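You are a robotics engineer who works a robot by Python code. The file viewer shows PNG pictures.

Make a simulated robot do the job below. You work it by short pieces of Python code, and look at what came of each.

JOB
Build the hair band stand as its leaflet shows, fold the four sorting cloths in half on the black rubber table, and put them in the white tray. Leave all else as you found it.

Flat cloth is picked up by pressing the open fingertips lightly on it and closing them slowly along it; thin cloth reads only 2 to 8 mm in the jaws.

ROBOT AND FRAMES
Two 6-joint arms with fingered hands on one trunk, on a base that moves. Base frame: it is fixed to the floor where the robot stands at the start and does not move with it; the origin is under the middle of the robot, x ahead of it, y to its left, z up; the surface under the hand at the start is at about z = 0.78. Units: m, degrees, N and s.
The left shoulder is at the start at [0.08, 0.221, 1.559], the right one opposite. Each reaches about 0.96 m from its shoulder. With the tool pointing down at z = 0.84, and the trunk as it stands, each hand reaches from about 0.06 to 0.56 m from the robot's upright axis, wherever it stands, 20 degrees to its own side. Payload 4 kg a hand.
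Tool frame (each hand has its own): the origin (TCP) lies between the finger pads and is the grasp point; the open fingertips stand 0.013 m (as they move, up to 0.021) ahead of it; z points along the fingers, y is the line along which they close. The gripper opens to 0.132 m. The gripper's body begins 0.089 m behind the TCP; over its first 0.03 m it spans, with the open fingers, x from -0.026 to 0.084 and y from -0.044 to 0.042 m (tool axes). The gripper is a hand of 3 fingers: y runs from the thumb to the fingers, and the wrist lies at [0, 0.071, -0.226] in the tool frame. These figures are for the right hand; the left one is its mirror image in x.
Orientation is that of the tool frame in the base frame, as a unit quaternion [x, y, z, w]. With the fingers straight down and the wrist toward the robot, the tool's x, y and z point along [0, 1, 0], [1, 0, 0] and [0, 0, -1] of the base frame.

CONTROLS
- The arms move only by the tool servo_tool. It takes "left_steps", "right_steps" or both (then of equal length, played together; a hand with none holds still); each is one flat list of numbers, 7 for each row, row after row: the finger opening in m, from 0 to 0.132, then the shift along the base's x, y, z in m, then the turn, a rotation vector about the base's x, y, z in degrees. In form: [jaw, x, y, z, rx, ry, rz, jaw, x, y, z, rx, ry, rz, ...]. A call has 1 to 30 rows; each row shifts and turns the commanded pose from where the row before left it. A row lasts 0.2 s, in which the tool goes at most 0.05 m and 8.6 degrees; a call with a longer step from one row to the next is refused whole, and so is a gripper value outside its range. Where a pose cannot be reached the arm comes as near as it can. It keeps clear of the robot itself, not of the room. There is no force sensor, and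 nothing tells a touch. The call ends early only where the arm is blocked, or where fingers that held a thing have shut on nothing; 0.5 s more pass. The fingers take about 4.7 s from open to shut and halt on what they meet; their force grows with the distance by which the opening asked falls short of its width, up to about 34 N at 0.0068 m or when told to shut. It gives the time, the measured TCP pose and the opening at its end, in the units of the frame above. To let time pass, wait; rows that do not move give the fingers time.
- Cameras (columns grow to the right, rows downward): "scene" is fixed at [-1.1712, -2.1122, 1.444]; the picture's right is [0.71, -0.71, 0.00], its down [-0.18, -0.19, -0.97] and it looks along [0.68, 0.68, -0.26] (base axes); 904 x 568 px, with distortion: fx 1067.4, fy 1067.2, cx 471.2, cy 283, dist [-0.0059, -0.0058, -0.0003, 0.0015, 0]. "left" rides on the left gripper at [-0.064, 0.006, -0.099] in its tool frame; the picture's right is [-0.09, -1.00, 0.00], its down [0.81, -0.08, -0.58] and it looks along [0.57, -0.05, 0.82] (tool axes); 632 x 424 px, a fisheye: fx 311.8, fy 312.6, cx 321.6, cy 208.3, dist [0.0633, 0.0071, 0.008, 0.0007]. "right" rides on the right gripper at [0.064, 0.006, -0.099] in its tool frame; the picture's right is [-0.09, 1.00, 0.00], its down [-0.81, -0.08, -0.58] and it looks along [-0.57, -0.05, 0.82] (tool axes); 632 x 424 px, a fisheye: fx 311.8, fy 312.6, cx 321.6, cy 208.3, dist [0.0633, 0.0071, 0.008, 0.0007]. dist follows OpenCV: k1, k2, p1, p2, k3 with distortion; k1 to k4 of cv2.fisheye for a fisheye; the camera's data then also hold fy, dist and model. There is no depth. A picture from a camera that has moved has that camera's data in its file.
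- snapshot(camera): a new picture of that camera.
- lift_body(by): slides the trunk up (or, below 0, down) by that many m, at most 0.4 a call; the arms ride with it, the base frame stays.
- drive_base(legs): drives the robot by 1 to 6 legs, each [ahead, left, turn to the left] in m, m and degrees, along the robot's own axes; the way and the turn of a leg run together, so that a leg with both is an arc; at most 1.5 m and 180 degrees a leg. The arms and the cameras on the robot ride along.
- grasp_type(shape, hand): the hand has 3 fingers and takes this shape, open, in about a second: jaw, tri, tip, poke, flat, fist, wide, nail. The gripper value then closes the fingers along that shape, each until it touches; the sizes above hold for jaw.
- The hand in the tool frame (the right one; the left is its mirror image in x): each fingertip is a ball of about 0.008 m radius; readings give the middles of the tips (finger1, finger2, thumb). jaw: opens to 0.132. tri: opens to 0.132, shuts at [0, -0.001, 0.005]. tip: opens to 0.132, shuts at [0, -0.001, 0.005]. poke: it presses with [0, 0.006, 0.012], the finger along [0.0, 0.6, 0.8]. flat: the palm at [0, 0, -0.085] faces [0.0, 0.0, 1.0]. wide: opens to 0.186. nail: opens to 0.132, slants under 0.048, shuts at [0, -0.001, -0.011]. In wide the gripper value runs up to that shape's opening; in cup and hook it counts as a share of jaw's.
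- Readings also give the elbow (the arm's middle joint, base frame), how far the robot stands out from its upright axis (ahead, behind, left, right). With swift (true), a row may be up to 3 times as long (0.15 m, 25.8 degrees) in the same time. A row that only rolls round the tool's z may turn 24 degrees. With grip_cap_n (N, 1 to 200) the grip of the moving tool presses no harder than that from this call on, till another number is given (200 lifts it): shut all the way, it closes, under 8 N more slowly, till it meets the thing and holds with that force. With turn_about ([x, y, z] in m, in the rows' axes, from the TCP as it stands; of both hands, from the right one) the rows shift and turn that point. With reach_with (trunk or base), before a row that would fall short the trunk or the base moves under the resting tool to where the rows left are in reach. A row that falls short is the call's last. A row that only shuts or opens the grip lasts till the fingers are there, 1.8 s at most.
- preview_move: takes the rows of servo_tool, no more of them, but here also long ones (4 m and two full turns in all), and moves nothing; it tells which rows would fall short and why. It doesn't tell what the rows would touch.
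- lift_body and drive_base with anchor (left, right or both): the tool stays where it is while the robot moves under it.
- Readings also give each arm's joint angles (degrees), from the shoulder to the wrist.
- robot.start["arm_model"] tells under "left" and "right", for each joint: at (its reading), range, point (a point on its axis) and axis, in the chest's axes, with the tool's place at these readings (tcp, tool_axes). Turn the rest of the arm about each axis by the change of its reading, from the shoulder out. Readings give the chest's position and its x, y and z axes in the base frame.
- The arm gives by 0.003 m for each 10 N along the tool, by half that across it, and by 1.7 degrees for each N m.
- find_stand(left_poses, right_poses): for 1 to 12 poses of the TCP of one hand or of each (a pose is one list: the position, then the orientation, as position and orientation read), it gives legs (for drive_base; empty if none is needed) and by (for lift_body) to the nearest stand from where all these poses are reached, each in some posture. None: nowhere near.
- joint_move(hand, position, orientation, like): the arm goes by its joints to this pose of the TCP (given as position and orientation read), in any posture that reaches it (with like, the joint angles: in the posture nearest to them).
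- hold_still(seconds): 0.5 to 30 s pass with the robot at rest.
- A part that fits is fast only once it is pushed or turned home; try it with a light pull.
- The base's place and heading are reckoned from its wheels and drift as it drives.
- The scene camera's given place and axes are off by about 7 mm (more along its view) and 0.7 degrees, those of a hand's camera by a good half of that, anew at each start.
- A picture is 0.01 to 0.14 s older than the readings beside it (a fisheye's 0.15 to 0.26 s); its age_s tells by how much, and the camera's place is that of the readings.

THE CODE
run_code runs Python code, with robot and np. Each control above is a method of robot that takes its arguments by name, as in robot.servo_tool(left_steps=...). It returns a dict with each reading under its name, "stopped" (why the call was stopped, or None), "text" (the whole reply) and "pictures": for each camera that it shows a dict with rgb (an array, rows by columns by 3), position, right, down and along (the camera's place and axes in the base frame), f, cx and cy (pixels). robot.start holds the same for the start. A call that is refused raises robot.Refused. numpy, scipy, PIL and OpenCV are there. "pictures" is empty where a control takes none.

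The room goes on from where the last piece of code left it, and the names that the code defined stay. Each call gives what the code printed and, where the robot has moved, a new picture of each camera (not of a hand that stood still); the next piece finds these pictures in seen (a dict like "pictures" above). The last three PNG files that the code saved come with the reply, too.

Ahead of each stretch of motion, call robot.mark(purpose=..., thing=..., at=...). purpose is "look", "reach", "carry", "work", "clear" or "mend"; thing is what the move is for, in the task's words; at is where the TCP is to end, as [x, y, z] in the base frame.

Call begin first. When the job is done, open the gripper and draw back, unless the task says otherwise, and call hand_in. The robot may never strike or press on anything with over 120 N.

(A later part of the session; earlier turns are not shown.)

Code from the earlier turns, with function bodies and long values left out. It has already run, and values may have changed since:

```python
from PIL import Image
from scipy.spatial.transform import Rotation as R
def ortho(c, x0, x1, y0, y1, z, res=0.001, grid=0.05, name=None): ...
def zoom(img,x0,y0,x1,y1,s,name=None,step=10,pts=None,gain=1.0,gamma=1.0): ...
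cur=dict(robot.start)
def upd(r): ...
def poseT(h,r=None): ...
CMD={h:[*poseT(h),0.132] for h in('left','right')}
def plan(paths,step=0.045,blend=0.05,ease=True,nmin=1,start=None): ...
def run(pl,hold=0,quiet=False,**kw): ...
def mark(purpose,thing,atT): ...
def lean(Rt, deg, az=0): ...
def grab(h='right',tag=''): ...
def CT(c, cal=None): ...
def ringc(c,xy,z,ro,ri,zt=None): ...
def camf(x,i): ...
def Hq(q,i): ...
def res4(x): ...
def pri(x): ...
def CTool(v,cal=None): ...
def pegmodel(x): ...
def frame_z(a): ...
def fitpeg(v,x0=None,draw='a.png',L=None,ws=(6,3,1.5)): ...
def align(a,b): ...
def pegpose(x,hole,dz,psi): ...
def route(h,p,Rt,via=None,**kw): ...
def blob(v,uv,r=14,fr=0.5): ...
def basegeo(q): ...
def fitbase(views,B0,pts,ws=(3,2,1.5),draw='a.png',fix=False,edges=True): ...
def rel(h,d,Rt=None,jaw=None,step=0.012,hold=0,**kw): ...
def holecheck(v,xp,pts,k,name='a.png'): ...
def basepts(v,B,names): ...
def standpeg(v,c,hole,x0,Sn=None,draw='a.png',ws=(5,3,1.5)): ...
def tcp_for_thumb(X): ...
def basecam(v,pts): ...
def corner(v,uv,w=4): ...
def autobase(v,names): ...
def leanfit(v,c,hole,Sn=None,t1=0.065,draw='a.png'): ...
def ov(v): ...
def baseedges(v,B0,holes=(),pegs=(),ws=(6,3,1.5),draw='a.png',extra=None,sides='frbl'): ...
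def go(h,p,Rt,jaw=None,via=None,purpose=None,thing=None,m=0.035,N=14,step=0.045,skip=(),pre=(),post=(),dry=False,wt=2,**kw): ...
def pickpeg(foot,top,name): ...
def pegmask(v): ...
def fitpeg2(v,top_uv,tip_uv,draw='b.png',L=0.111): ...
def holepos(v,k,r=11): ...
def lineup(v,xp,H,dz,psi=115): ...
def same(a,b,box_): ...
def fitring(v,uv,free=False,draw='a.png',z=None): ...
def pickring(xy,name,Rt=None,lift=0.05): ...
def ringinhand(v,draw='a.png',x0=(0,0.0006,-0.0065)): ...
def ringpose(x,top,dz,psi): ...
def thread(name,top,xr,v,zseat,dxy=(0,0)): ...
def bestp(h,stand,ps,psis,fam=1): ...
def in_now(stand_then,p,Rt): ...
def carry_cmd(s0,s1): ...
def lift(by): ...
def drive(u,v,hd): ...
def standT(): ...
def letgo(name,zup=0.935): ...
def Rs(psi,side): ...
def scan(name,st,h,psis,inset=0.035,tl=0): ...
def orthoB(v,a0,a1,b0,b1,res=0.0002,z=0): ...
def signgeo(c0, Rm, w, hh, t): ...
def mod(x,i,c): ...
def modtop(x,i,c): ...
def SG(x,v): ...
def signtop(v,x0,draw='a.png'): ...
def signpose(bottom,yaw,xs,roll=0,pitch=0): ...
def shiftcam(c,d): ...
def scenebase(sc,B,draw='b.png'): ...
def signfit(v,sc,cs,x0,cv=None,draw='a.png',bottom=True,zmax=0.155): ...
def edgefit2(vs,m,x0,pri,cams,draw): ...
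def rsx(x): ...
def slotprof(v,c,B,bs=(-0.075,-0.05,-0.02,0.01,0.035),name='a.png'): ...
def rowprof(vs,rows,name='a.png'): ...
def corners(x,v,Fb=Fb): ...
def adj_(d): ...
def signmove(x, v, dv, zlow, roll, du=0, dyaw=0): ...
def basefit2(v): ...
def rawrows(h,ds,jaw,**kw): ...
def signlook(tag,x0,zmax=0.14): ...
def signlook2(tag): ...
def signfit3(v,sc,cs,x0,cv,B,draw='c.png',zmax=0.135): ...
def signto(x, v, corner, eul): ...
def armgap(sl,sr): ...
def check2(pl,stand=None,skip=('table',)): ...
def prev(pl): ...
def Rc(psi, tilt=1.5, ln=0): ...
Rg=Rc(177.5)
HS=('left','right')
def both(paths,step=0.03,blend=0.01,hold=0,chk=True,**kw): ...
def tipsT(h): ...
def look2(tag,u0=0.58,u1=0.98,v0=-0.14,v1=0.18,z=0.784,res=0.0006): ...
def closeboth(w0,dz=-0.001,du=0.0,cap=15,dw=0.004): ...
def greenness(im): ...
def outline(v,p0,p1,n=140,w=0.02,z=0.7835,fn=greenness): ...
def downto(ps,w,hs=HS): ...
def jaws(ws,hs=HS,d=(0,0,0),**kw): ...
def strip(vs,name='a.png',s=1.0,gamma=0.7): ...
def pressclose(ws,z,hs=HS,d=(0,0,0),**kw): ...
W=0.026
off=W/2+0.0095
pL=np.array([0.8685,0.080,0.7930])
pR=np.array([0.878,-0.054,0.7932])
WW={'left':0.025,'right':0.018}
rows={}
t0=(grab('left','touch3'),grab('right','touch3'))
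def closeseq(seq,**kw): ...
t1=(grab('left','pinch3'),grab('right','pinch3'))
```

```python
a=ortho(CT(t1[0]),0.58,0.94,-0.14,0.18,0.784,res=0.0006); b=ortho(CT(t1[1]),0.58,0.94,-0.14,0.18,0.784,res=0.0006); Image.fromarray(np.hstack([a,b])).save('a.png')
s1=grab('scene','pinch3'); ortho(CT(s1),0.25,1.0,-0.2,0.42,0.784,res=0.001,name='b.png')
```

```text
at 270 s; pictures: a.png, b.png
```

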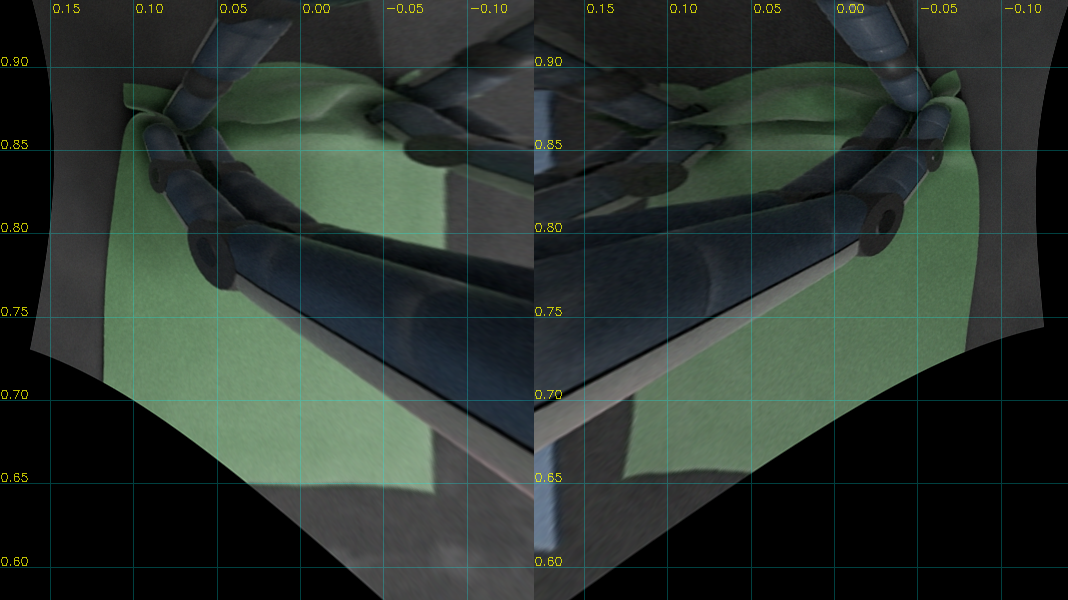

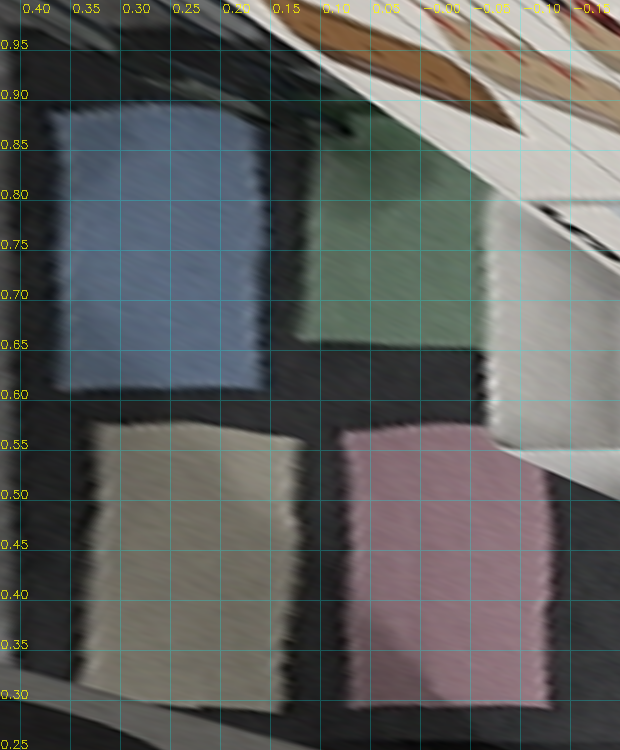

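```python
def arc(h,uf,Rr,uend,dv,zend=0.804):
    p0=CMD[h][0]; H=0.83*Rr+0.789; W_=[]
    for u,z,f in ((p0[0]-0.004,0.812,0.0),(uf+(p0[0]-uf)*0.5,0.789+0.62*Rr,0.2),(uf,H,0.45),(uf-(uf-uend)*0.55,0.789+0.6*Rr,0.75),(uend+0.003,zend+0.012,0.97),(uend,zend,1.0)):
        W_.append(([u,p0[1]+dv*f,z],))
    return W_
paths={'left':arc('left',0.793,0.092,0.711,0.011),'right':arc('right',0.787,0.109,0.688,0.011)}
pl=plan(paths,step=0.018,blend=0.015); check2(pl); assert prev(pl)
mark('work','green sorting cloth',pl['right'][0][-1])
k=len(pl['left'][0])//2
run(pl); t2=look2('green over',u0=0.58,u1=0.9); strip([t2],s=1.15,name='b.png')
```

```text
left 16 rows; wall 0.067@0 col 0.092@16 joint 12.852@6 reach 0.042@0 sing 36.623@0 | max dq 6.0 end [-23.  -5.   0.  88. -17. -47. 152.]
right 16 rows; wall 0.058@0 col 0.089@15 joint 21.833@6 reach 0.030@0 sing 36.285@0 | max dq 7.0 end [-31.  -5.   0.  88. -26. -52. 136.]
arm gap 0.041@3
left at [0.7102 0.0914 0.8049] psi 177.7 err mm [-0.8  0.4  0.9] deg [ 0.16  0.02 -0.  ] jaw 0.0079 q [-22.6, -5.1, 0.0, 88.0, -17.2, -47.4, -151.5] chest z 1.4897
right at [ 0.6879 -0.042   0.8047] psi 177.3 err mm [-0.1  1.   0.7] deg [-0.16 -0.02  0.  ] jaw 0.0055 q [-31.4, -4.8, 0.0, 87.6, -26.2, -51.9, -135.8] chest z 1.4897
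at 274 s; pictures: scene, right, left, a.png, b.png
```

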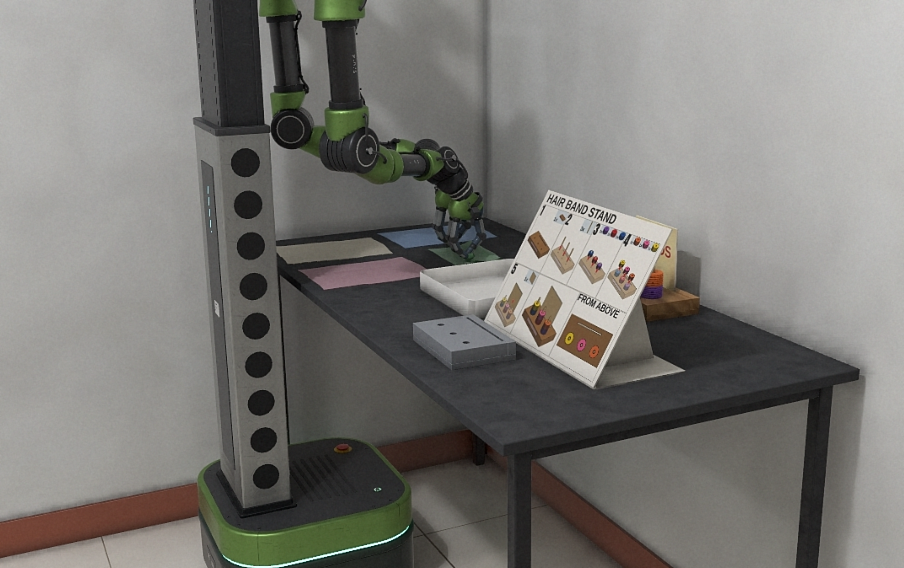

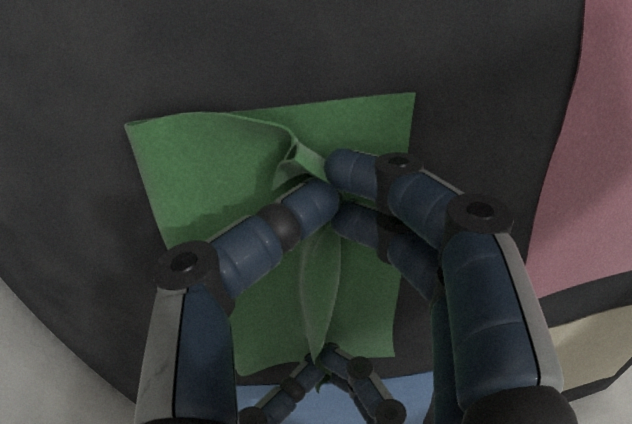

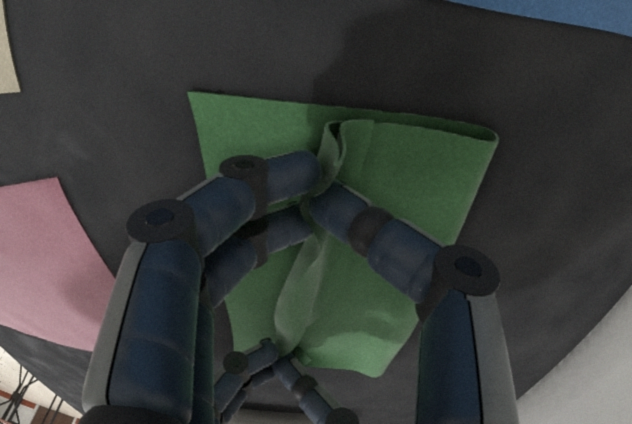

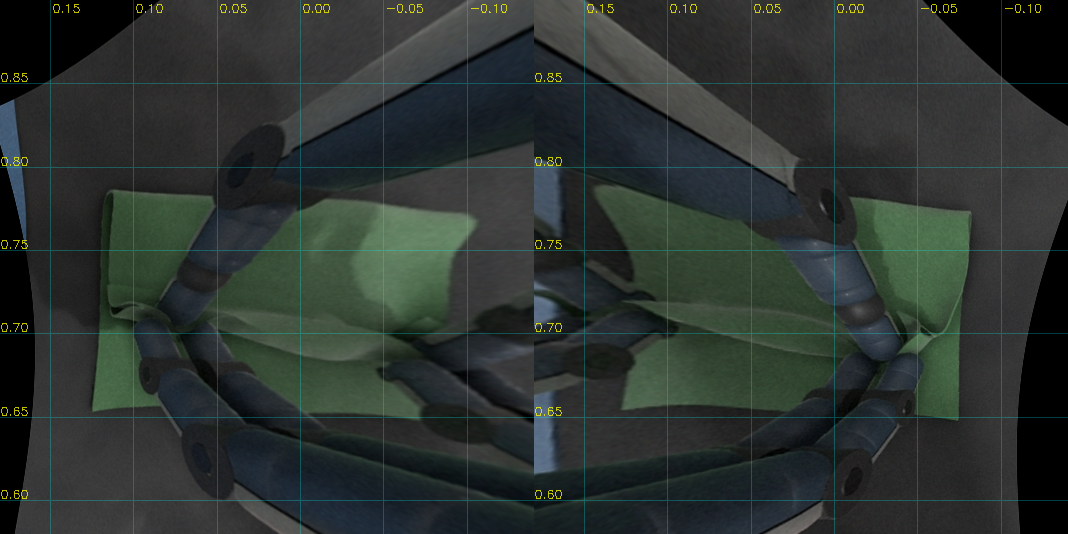

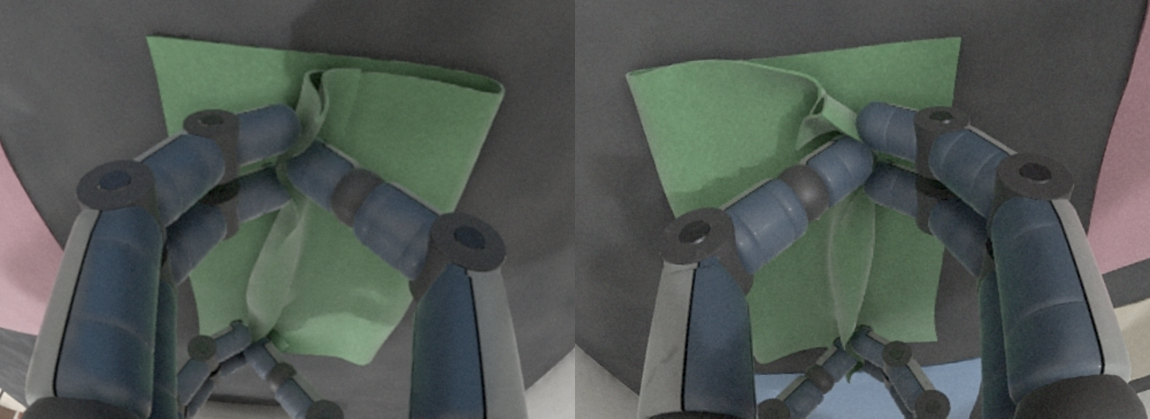

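```python
def thumbpose(pt,Rt,w):
    return np.array(pt)-Rt@[0,-(w/2+0.009),0.004]
pl={}; TH0={}
for h in HS:
    p0,R0_,_=CMD[h]; pt=p0+R0_@[0,-0.008,0.004]; TH0[h]=pt; ws=np.r_[0,np.linspace(0.008,0.034,6),0.034]; ang=np.r_[0,np.linspace(2,12,6),12]
    Rs_=[lean(R0_,-a,-2.5) for a in ang]; P_=np.array([p0]+[thumbpose(pt,Rt,w) for Rt,w in zip(Rs_[1:],ws[1:])]); pl[h]=(P_,R.from_matrix(Rs_),ws)
check2(pl); mark('work','green sorting cloth',pl['right'][0][-1]); run(pl)
for h in HS: print(h,np.round(tipsT(h),4).tolist(),TH0[h])
t3=look2('green open',u0=0.58,u1=0.9); strip([t3],s=1.15,name='b.png')
```

```text
left 7 rows; col 0.093@0 joint 13.981@6 sing 47.436@0 | max dq 2.0 end [-21.  -1.   0.  85.  -9. -60. 158.]
right 7 rows; col 0.090@0 joint 26.871@6 sing 51.928@0 | max dq 2.0 end [-28.  -1.   0.  86. -15. -62. 145.]
arm gap 0.043@6
left at [0.6942 0.0927 0.81  ] psi 177.7 err mm [-0.3  1.   0.2] deg [ 0.1   0.01 -0.04] jaw 0.0343 q [-20.7, -0.9, 0.0, 85.9, -9.5, -59.9, -158.1] chest z 1.4897
right at [ 0.6716 -0.0412  0.8106] psi 177.2 err mm [0.1 1.1 0.9] deg [ 0.   -0.18 -0.06] jaw 0.0338 q [-28.6, -1.2, 0.0, 86.3, -15.2, -62.3, -144.8] chest z 1.4897
left [[0.6687, 0.1059, 0.8105], [0.6678, 0.081, 0.8109], [0.7183, 0.0921, 0.8003]] [0.7189 0.0907 0.7998]
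right [[0.6459, -0.0525, 0.8115], [0.6463, -0.0282, 0.8108], [0.6966, -0.0423, 0.8011]] [ 0.6959 -0.0434  0.7998]
at 276 s; pictures: scene, right, left, a.png, b.png
```

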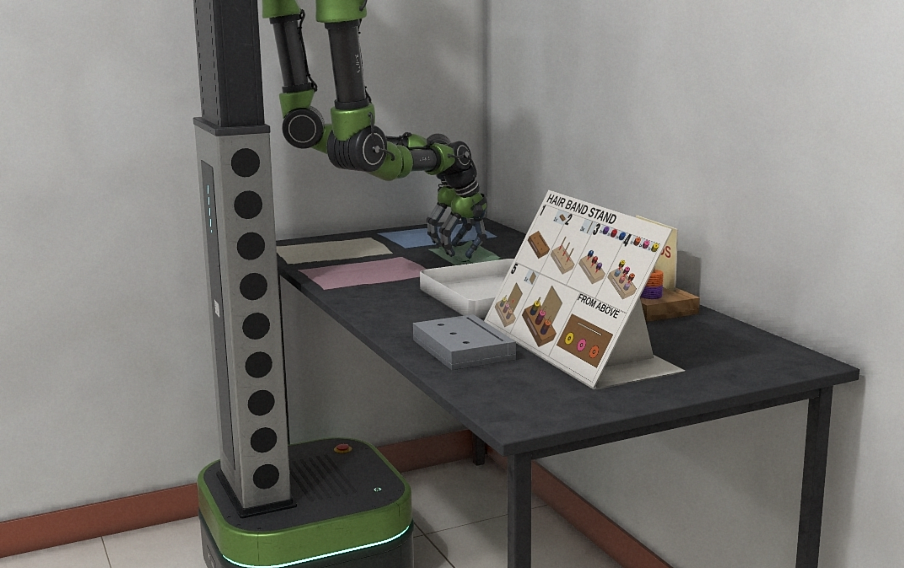

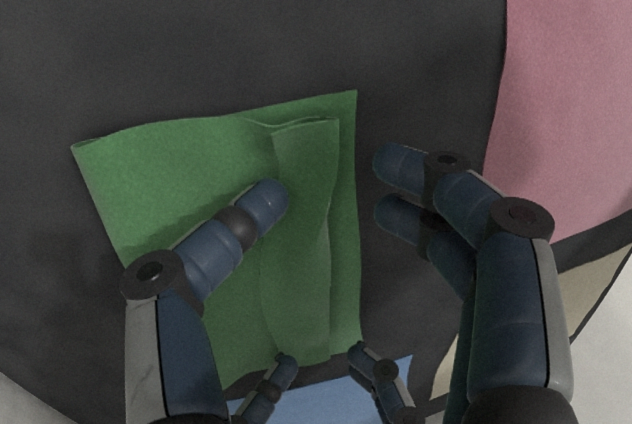

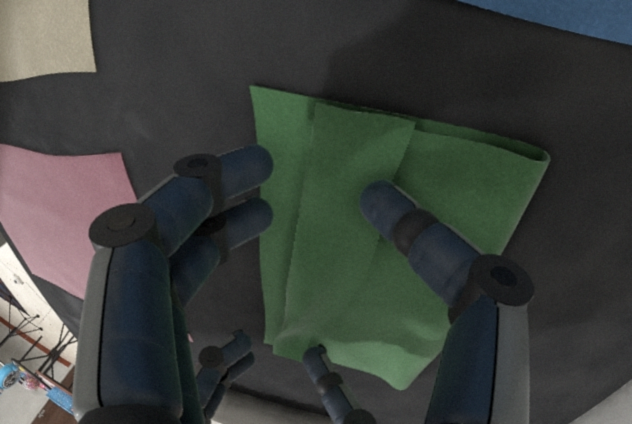

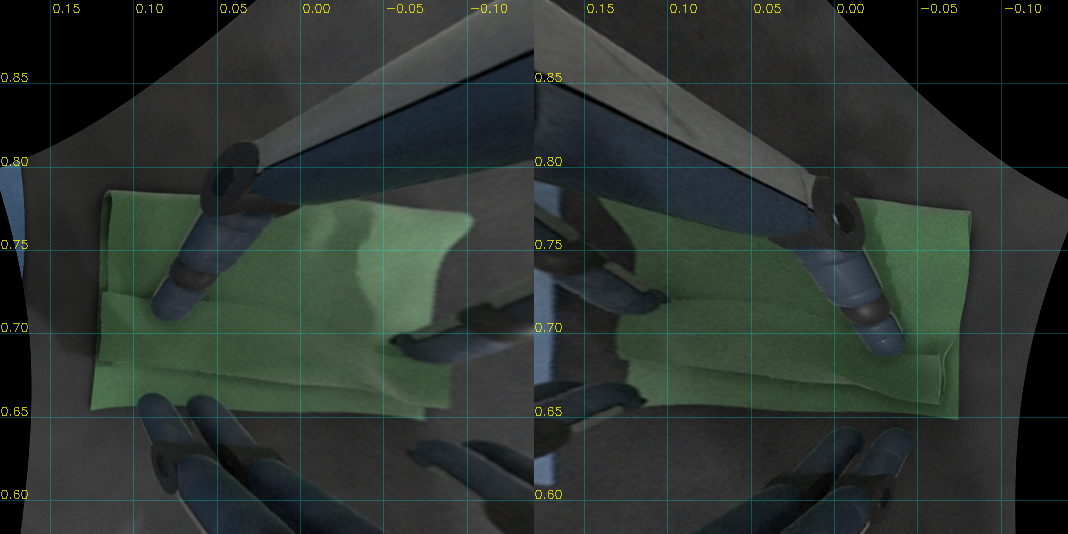

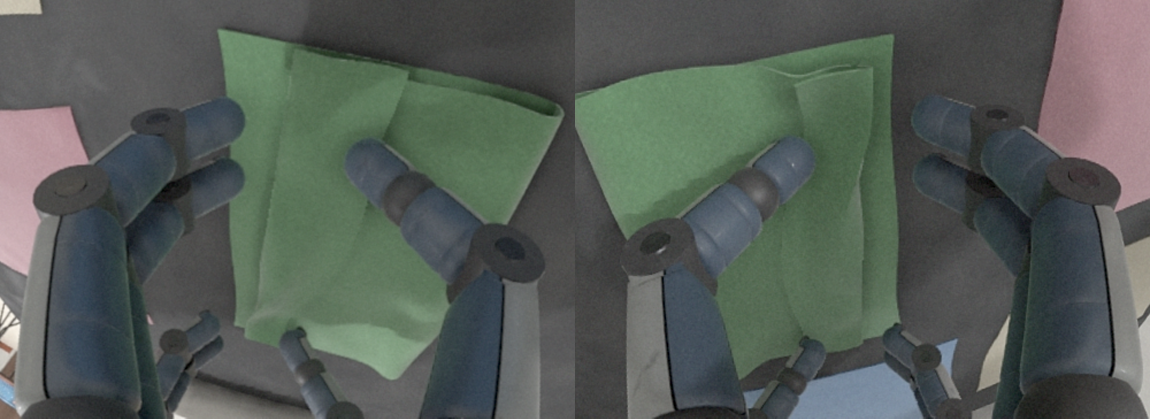

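```python
def thumbpath(h,pts):
    p0,Rt,w=CMD[h]; return [(thumbpose(p,Rt,w),) for p in pts]
zt=0.7935
paths={'left':thumbpath('left',[(0.7185,0.091,zt+0.003),(0.7175,0.091,zt),(0.68,0.092,zt),(0.640,0.094,zt-0.001),(0.634,0.094,zt+0.012)]),
       'right':thumbpath('right',[(0.684,-0.044,zt+0.006),(0.682,-0.044,zt),(0.655,-0.043,zt),(0.628,-0.042,zt-0.001),(0.622,-0.042,zt+0.012)])}
pa={h:v[:2] for h,v in paths.items()}
pl=plan(pa,step=0.007,blend=0.002); mark('work','green sorting cloth',paths['right'][-1][0]); run(pl,hold=1)
for h in HS: print(h,np.round(tipsT(h),4).tolist())
pl=plan({h:v[2:] for h,v in paths.items()},step=0.009,blend=0.002); check2(pl); run(pl)
t4=look2('green wiped',u0=0.56,u1=0.88); strip([t4],s=1.15,name='b.png')
```

```text
left at [0.6932 0.0924 0.8038] psi 177.7 err mm [0.1 0.4 0.3] deg [ 0.1   0.01 -0.04] jaw 0.0343 q [-20.8, -0.8, 0.0, 84.8, -9.6, -58.9, -157.7] chest z 1.4897
right at [ 0.6572 -0.0419  0.8043] psi 177.2 err mm [-0.4  1.   1. ] deg [-0.09 -0.11 -0.05] jaw 0.0338 q [-29.6, -3.0, 0.0, 87.1, -15.8, -61.7, -143.4] chest z 1.4897
left [[0.6678, 0.1056, 0.8043], [0.6668, 0.0808, 0.8047], [0.7173, 0.0919, 0.7941]]
right [[0.6315, -0.0533, 0.8053], [0.6319, -0.029, 0.8045], [0.6822, -0.043, 0.7948]]
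left 12 rows; col 0.071@12 joint 14.235@0 sing 59.053@0 | max dq 2.0 end [-26. -13.   0.  98. -12. -62. 152.]
right 12 rows; col 0.079@12 joint 28.217@0 sing 61.802@0 | max dq 1.0 end [-35. -11.   0.  97. -17. -65. 138.]
arm gap 0.043@12
left at [0.609  0.0953 0.8153] psi 177.7 err mm [-0.7  0.3 -0.2] deg [ 0.12 -0.15 -0.04] jaw 0.0344 q [-26.3, -12.9, 0.0, 98.5, -12.0, -61.5, -151.9] chest z 1.4897
right at [ 0.5979 -0.0398  0.8162] psi 177.2 err mm [0.3 1.1 0.9] deg [ 0.   -0.18 -0.06] jaw 0.0338 q [-35.3, -10.7, 0.0, 96.7, -17.8, -65.1, -137.9] chest z 1.4897
at 280 s; pictures: scene, right, left, a.png, b.png
```

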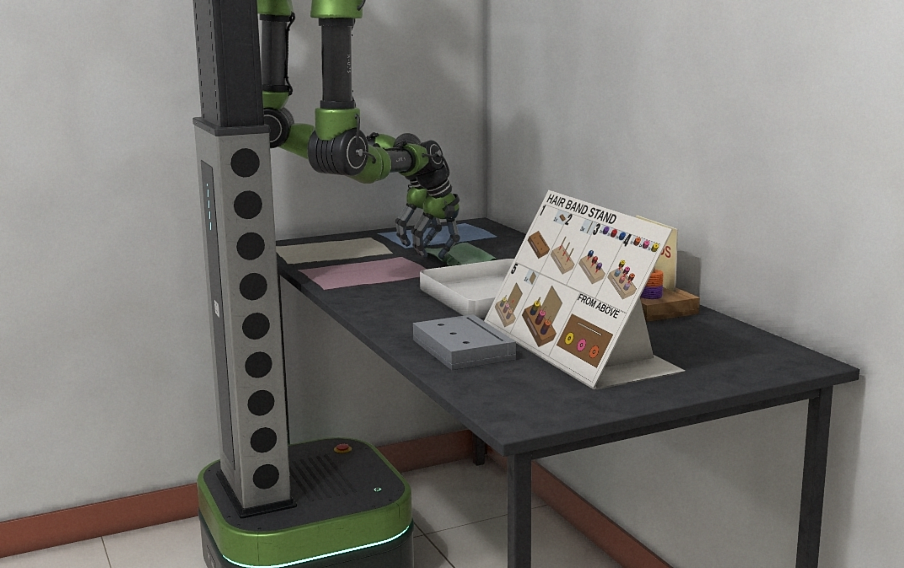

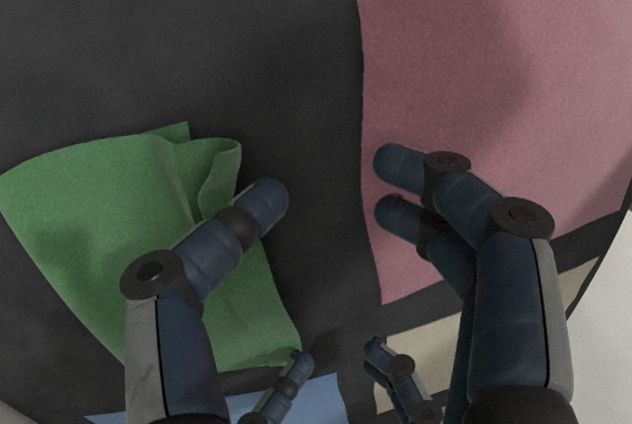

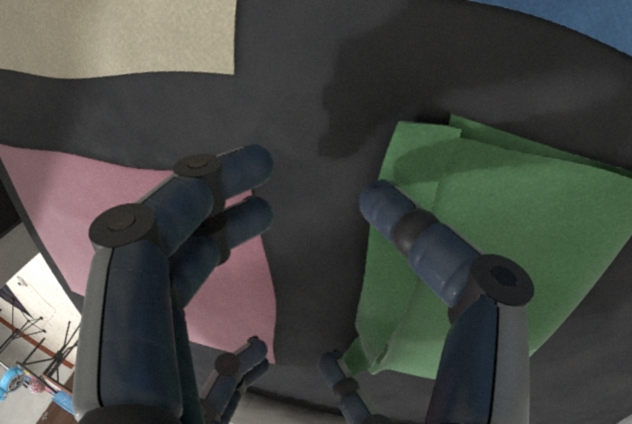

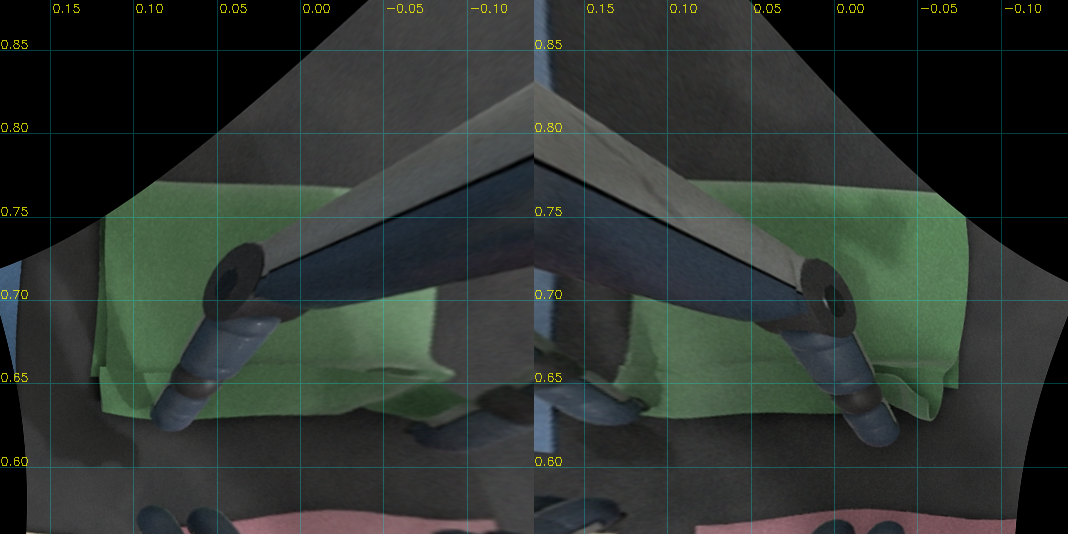

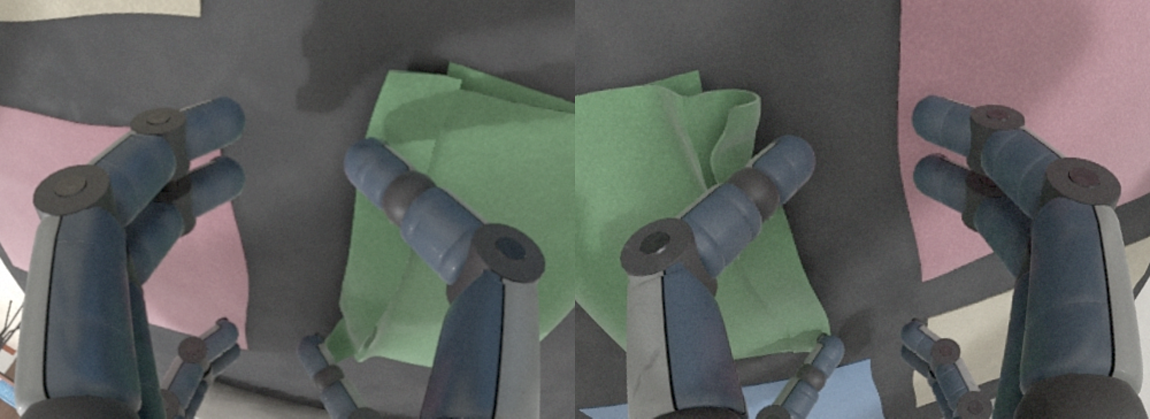

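```python
W=0.026
pLh=np.array([0.738,0.086,0.835]); pRh=np.array([0.732,-0.044,0.835])
paths={h:[(CMD[h][0]+[0.012,0,0.022],),(p,Rg,W)] for h,p in zip(HS,(pLh,pRh))}
pl=plan(paths,step=0.035,blend=0.015); check2(pl); mark('reach','green sorting cloth',pRh); run(pl,hold=1)
t5=look2('green fold hover',u0=0.6,u1=0.84,z=0.788); strip([t5],s=1.15,name='b.png')
```

```text
left 6 rows; col 0.071@0 joint 17.034@4 sing 52.171@6 | max dq 4.0 end [-22.  -1.   0.  89. -15. -52. 155.]
right 6 rows; col 0.079@0 joint 28.794@5 sing 55.119@6 | max dq 4.0 end [-27.   0.   0.  87. -22. -55. 143.]
arm gap 0.036@6
left at [0.7384 0.0862 0.835 ] psi 177.4 err mm [0.4 0.2 0. ] deg [ 0.11  0.08 -0.11] jaw 0.0266 q [-21.8, -1.7, 0.0, 89.6, -15.6, -52.1, -154.8] chest z 1.4897
right at [ 0.7326 -0.0429  0.8362] psi 177.3 err mm [0.6 1.1 1.2] deg [ 0.04 -0.01 -0.2 ] jaw 0.0248 q [-27.7, 0.2, 0.0, 87.7, -22.1, -55.3, -142.8] chest z 1.4897
at 282 s; pictures: scene, right, left, a.png, b.png
```

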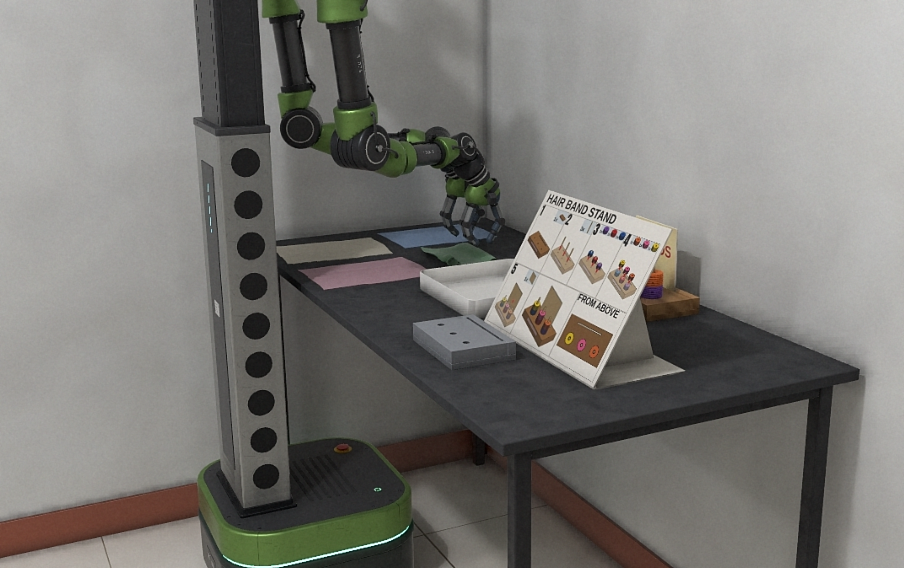

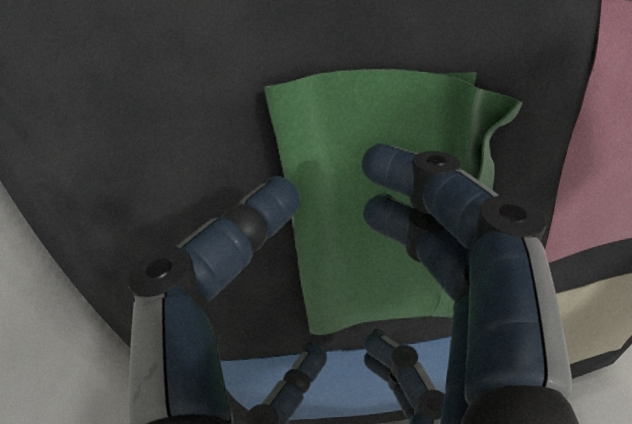

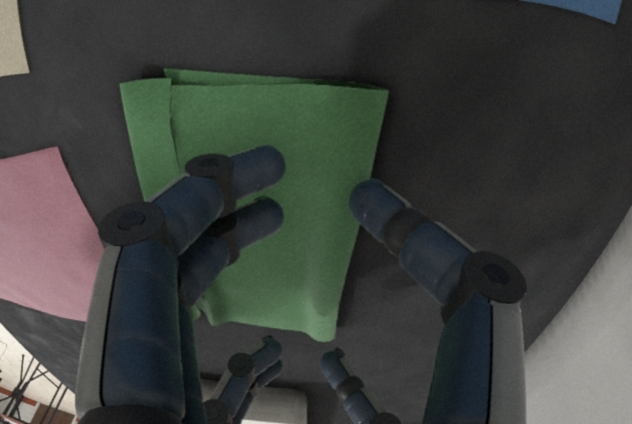

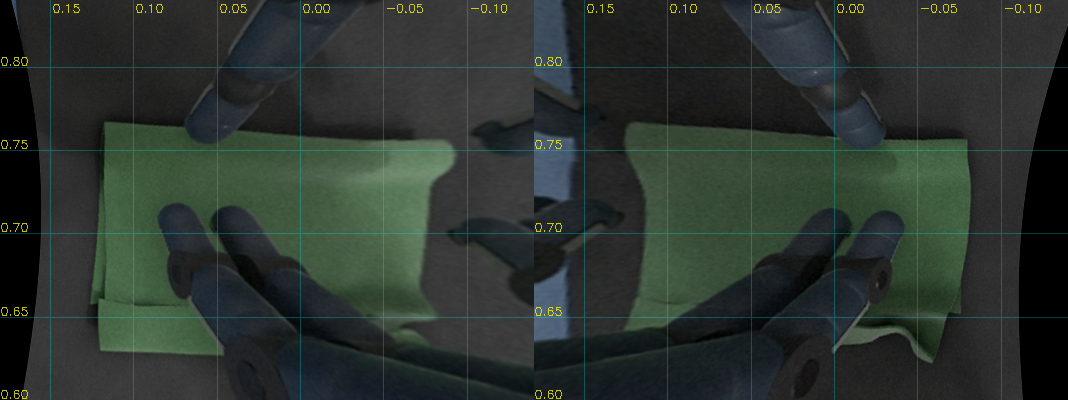

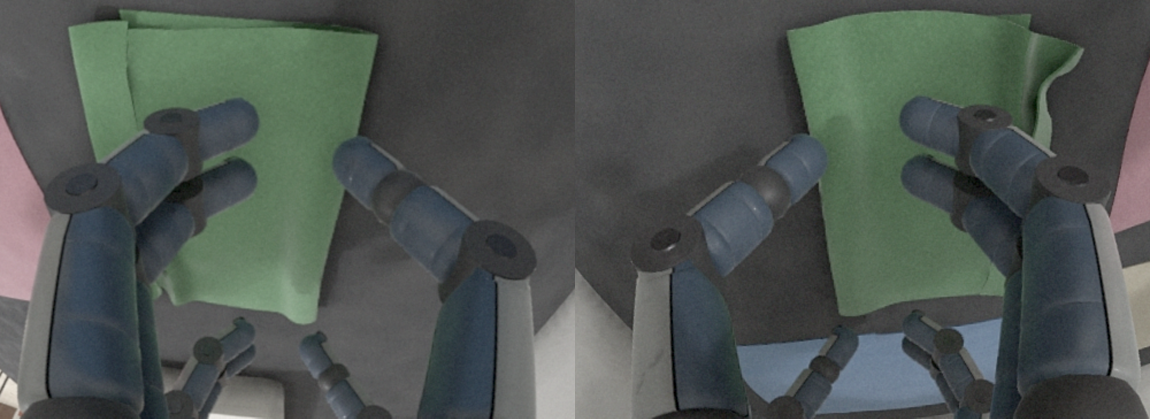

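```python
pL=np.array([0.738,0.087,0.7952]); pR=np.array([0.7295,-0.046,0.7942])
mark('reach','green sorting cloth',pR); downto((pL,pR),0.026)
t6=(grab('left','touch4'),grab('right','touch4'))
mark('work','green sorting cloth',pR)
closeseq({h:[0.021,0.016,0.011] for h in HS})
t7=(grab('left','close4'),grab('right','close4')); strip([t6,t7],s=1.15)
```

```text
left at [0.7372 0.0874 0.7957] psi 177.3 err mm [-0.8  0.4  0.5] deg [ 0.23 -0.15 -0.21] jaw 0.0266 q [-21.7, -0.6, 0.0, 81.6, -17.3, -45.4, -152.3] chest z 1.4898
right at [ 0.7298 -0.0452  0.7958] psi 177.3 err mm [0.3 0.8 1.6] deg [ 0.14 -0.08 -0.2 ] jaw 0.0259 q [-27.5, 1.0, 0.0, 79.8, -24.3, -48.6, -139.4] chest z 1.4898
left [[0.7165, 0.1002, 0.7919], [0.7151, 0.0769, 0.7906], [0.7591, 0.0856, 0.7918]]
right [[0.7083, -0.056, 0.7909], [0.7089, -0.0325, 0.7906], [0.7519, -0.0459, 0.7913]]
left 0.0098 [0.7374 0.0873 0.7959] [[0.7297, 0.0993, 0.7929], [0.7289, 0.0764, 0.7919], [0.7454, 0.0864, 0.795]]
right 0.0118 [ 0.7295 -0.0448  0.7956] [[0.7155, -0.0561, 0.7911], [0.717, -0.0316, 0.791], [0.7433, -0.0455, 0.7915]]
t 284.8 None
at 285 s; pictures: scene, right, left, a.png
```

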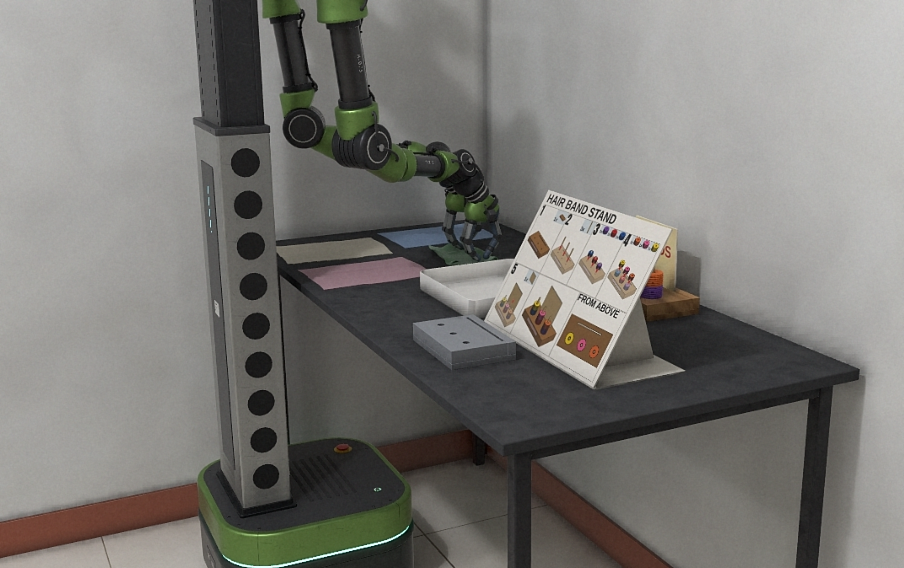

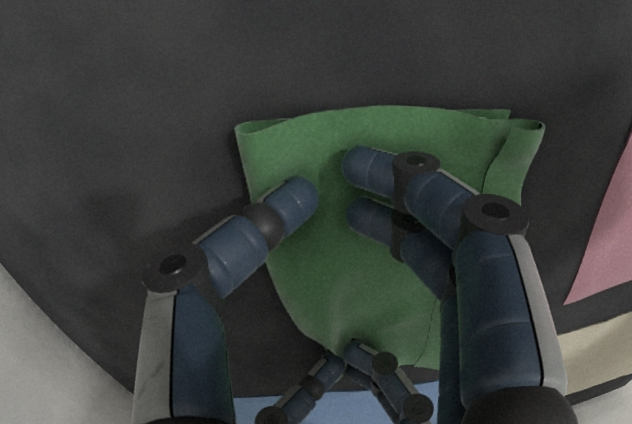

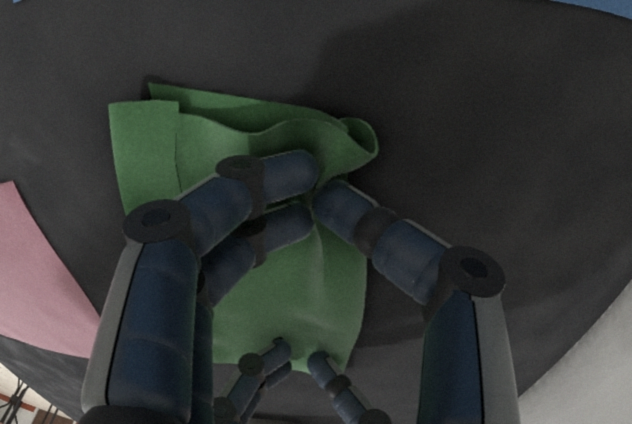

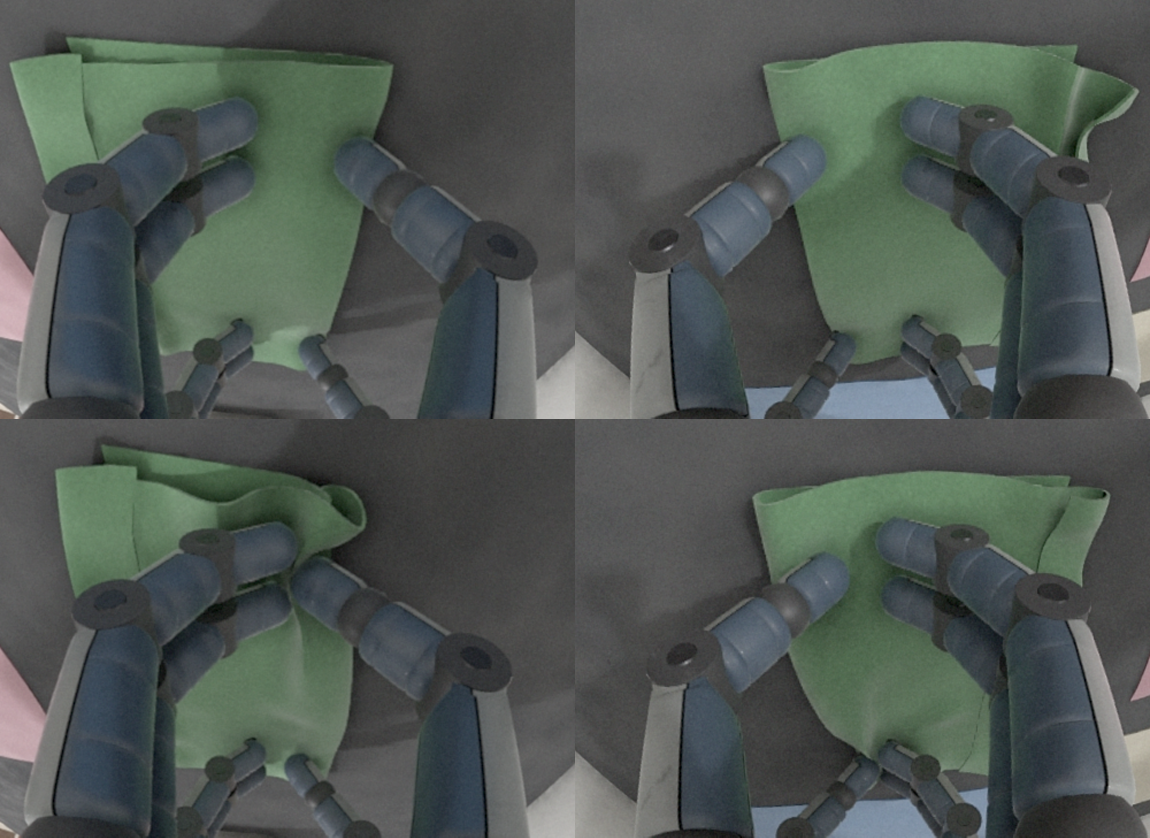

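```python
zoom(t7[0],200,70,420,230,5,'a.png',step=0,gamma=0.6)
a=ortho(CT(t6[0]),0.6,0.8,0.0,0.16,0.786,res=0.0003,grid=0.02); b=ortho(CT(t7[0]),0.6,0.8,0.0,0.16,0.786,res=0.0003,grid=0.02); Image.fromarray((255*(np.hstack([a,b])/255)**0.7).astype(np.uint8)).save('b.png')
zoom(t7[1],250,290,450,400,5,'c.png',step=0,gamma=0.6)
```

```text
at 285 s; pictures: a.png, b.png, c.png
```

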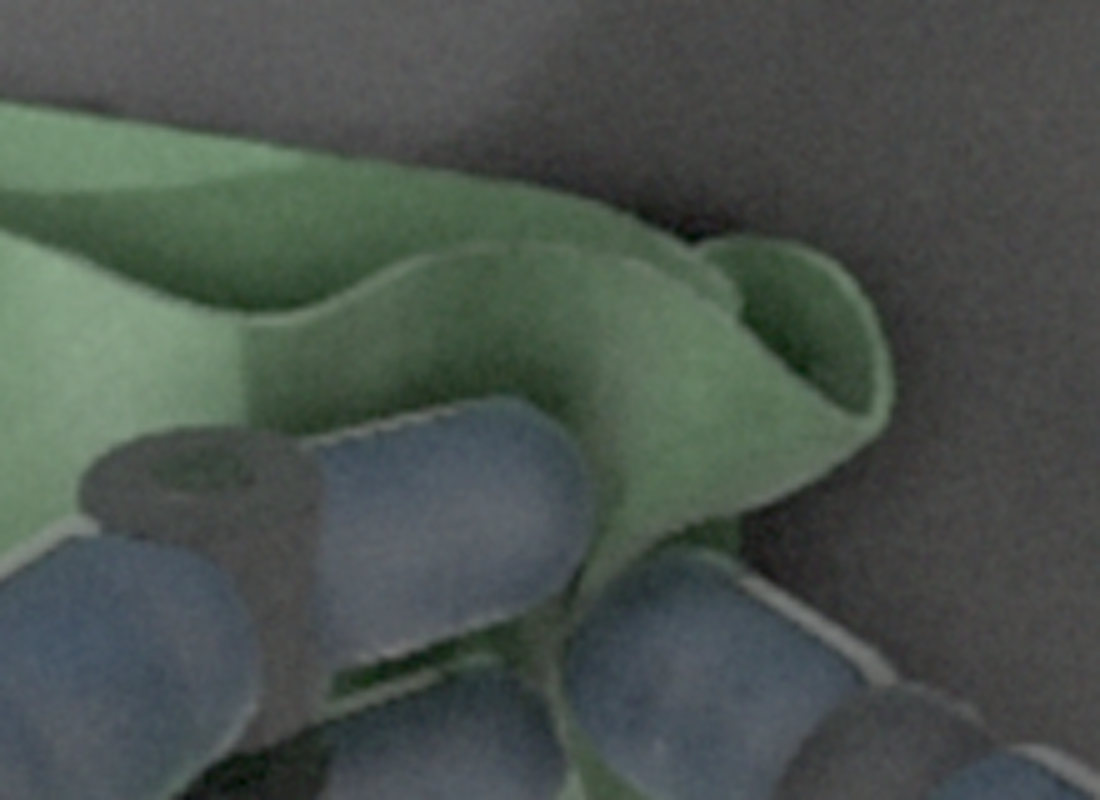

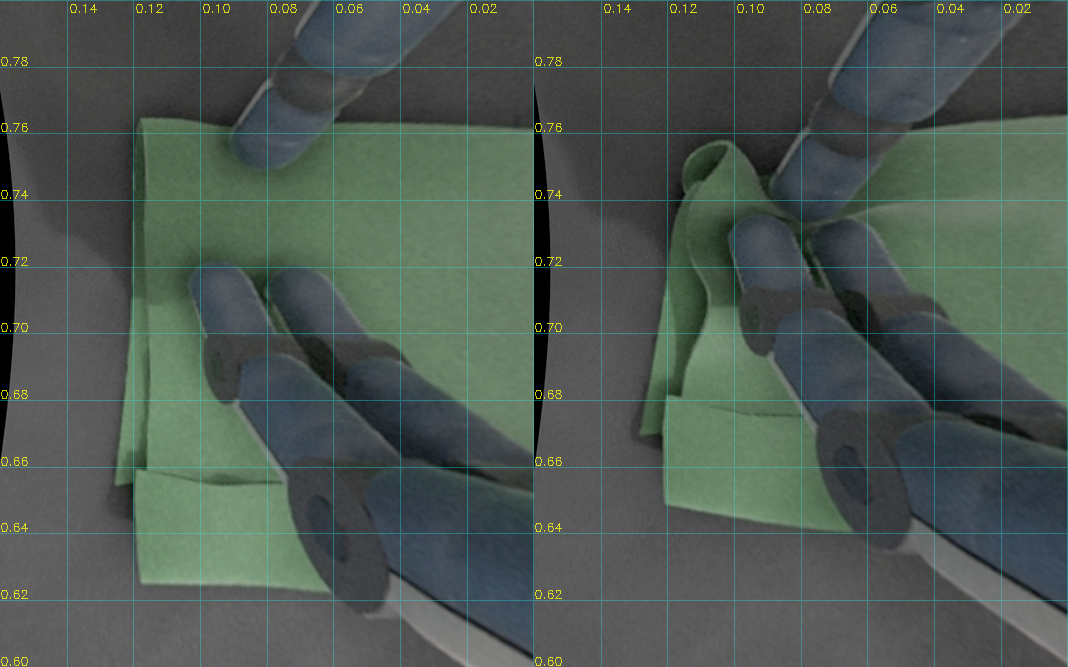

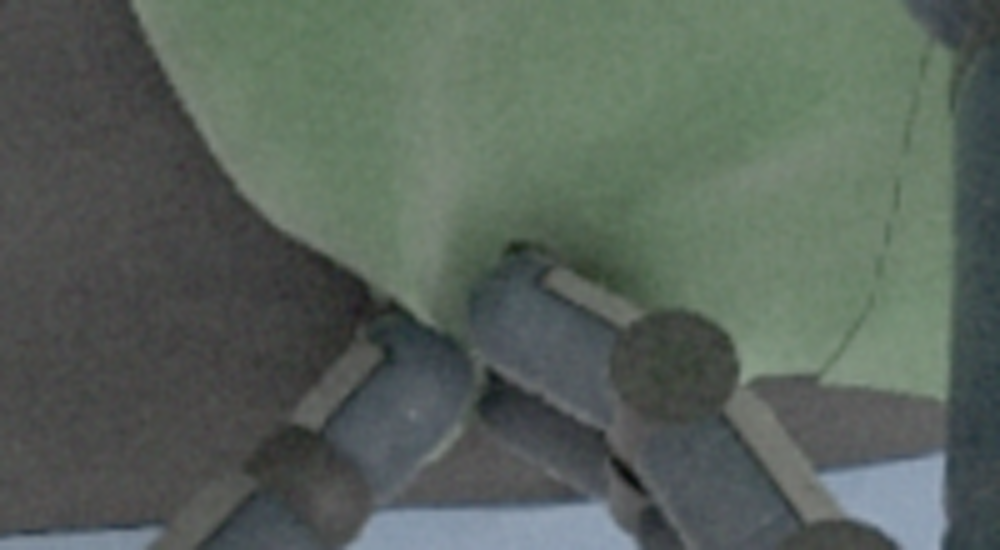

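```python
mark('mend','green sorting cloth',[0.7305,-0.046,0.7925])
p0=CMD['right'][0].copy(); p=np.array([0.7305,-0.046,0.7920])
P_=np.array([p0,p0+[0,0,0.009],p0+[0,0,0.011],p0+[0.0005,0,0.011],p+[0,0,0.011],p+[0,0,0.005],p,p]); J=[0.011,0.011,0.026,0.026,0.026,0.026,0.026,0.026]
run({'right':(P_,R.from_matrix([CMD['right'][1]]*len(P_)),np.array(J))})
print(np.round(tipsT('right'),4).tolist()); a=grab('right','touch5')
closeseq({'right':[0.021,0.016]}); b=grab('right','close5')
Image.fromarray(np.hstack([zoom(a,80,60,580,424,1.15,step=0,gamma=0.7),zoom(b,80,60,580,424,1.15,step=0,gamma=0.7)])).save('a.png')
```

```text
right at [ 0.7305 -0.0453  0.7928] psi 177.3 err mm [-0.   0.7  0.8] deg [ 0.04 -0.01 -0.2 ] jaw 0.0205 q [-27.5, 1.3, 0.0, 79.0, -24.4, -48.2, -139.2] chest z 1.4897
[[0.7182, -0.0579, 0.791], [0.7205, -0.0322, 0.7905], [0.7407, -0.0457, 0.7934]]
right 0.0162 [ 0.7305 -0.045   0.7953] [[0.7141, -0.0566, 0.7908], [0.7148, -0.0321, 0.7905], [0.7457, -0.0453, 0.7914]]
t 288.0 None
at 288 s; pictures: scene, right, a.png
```

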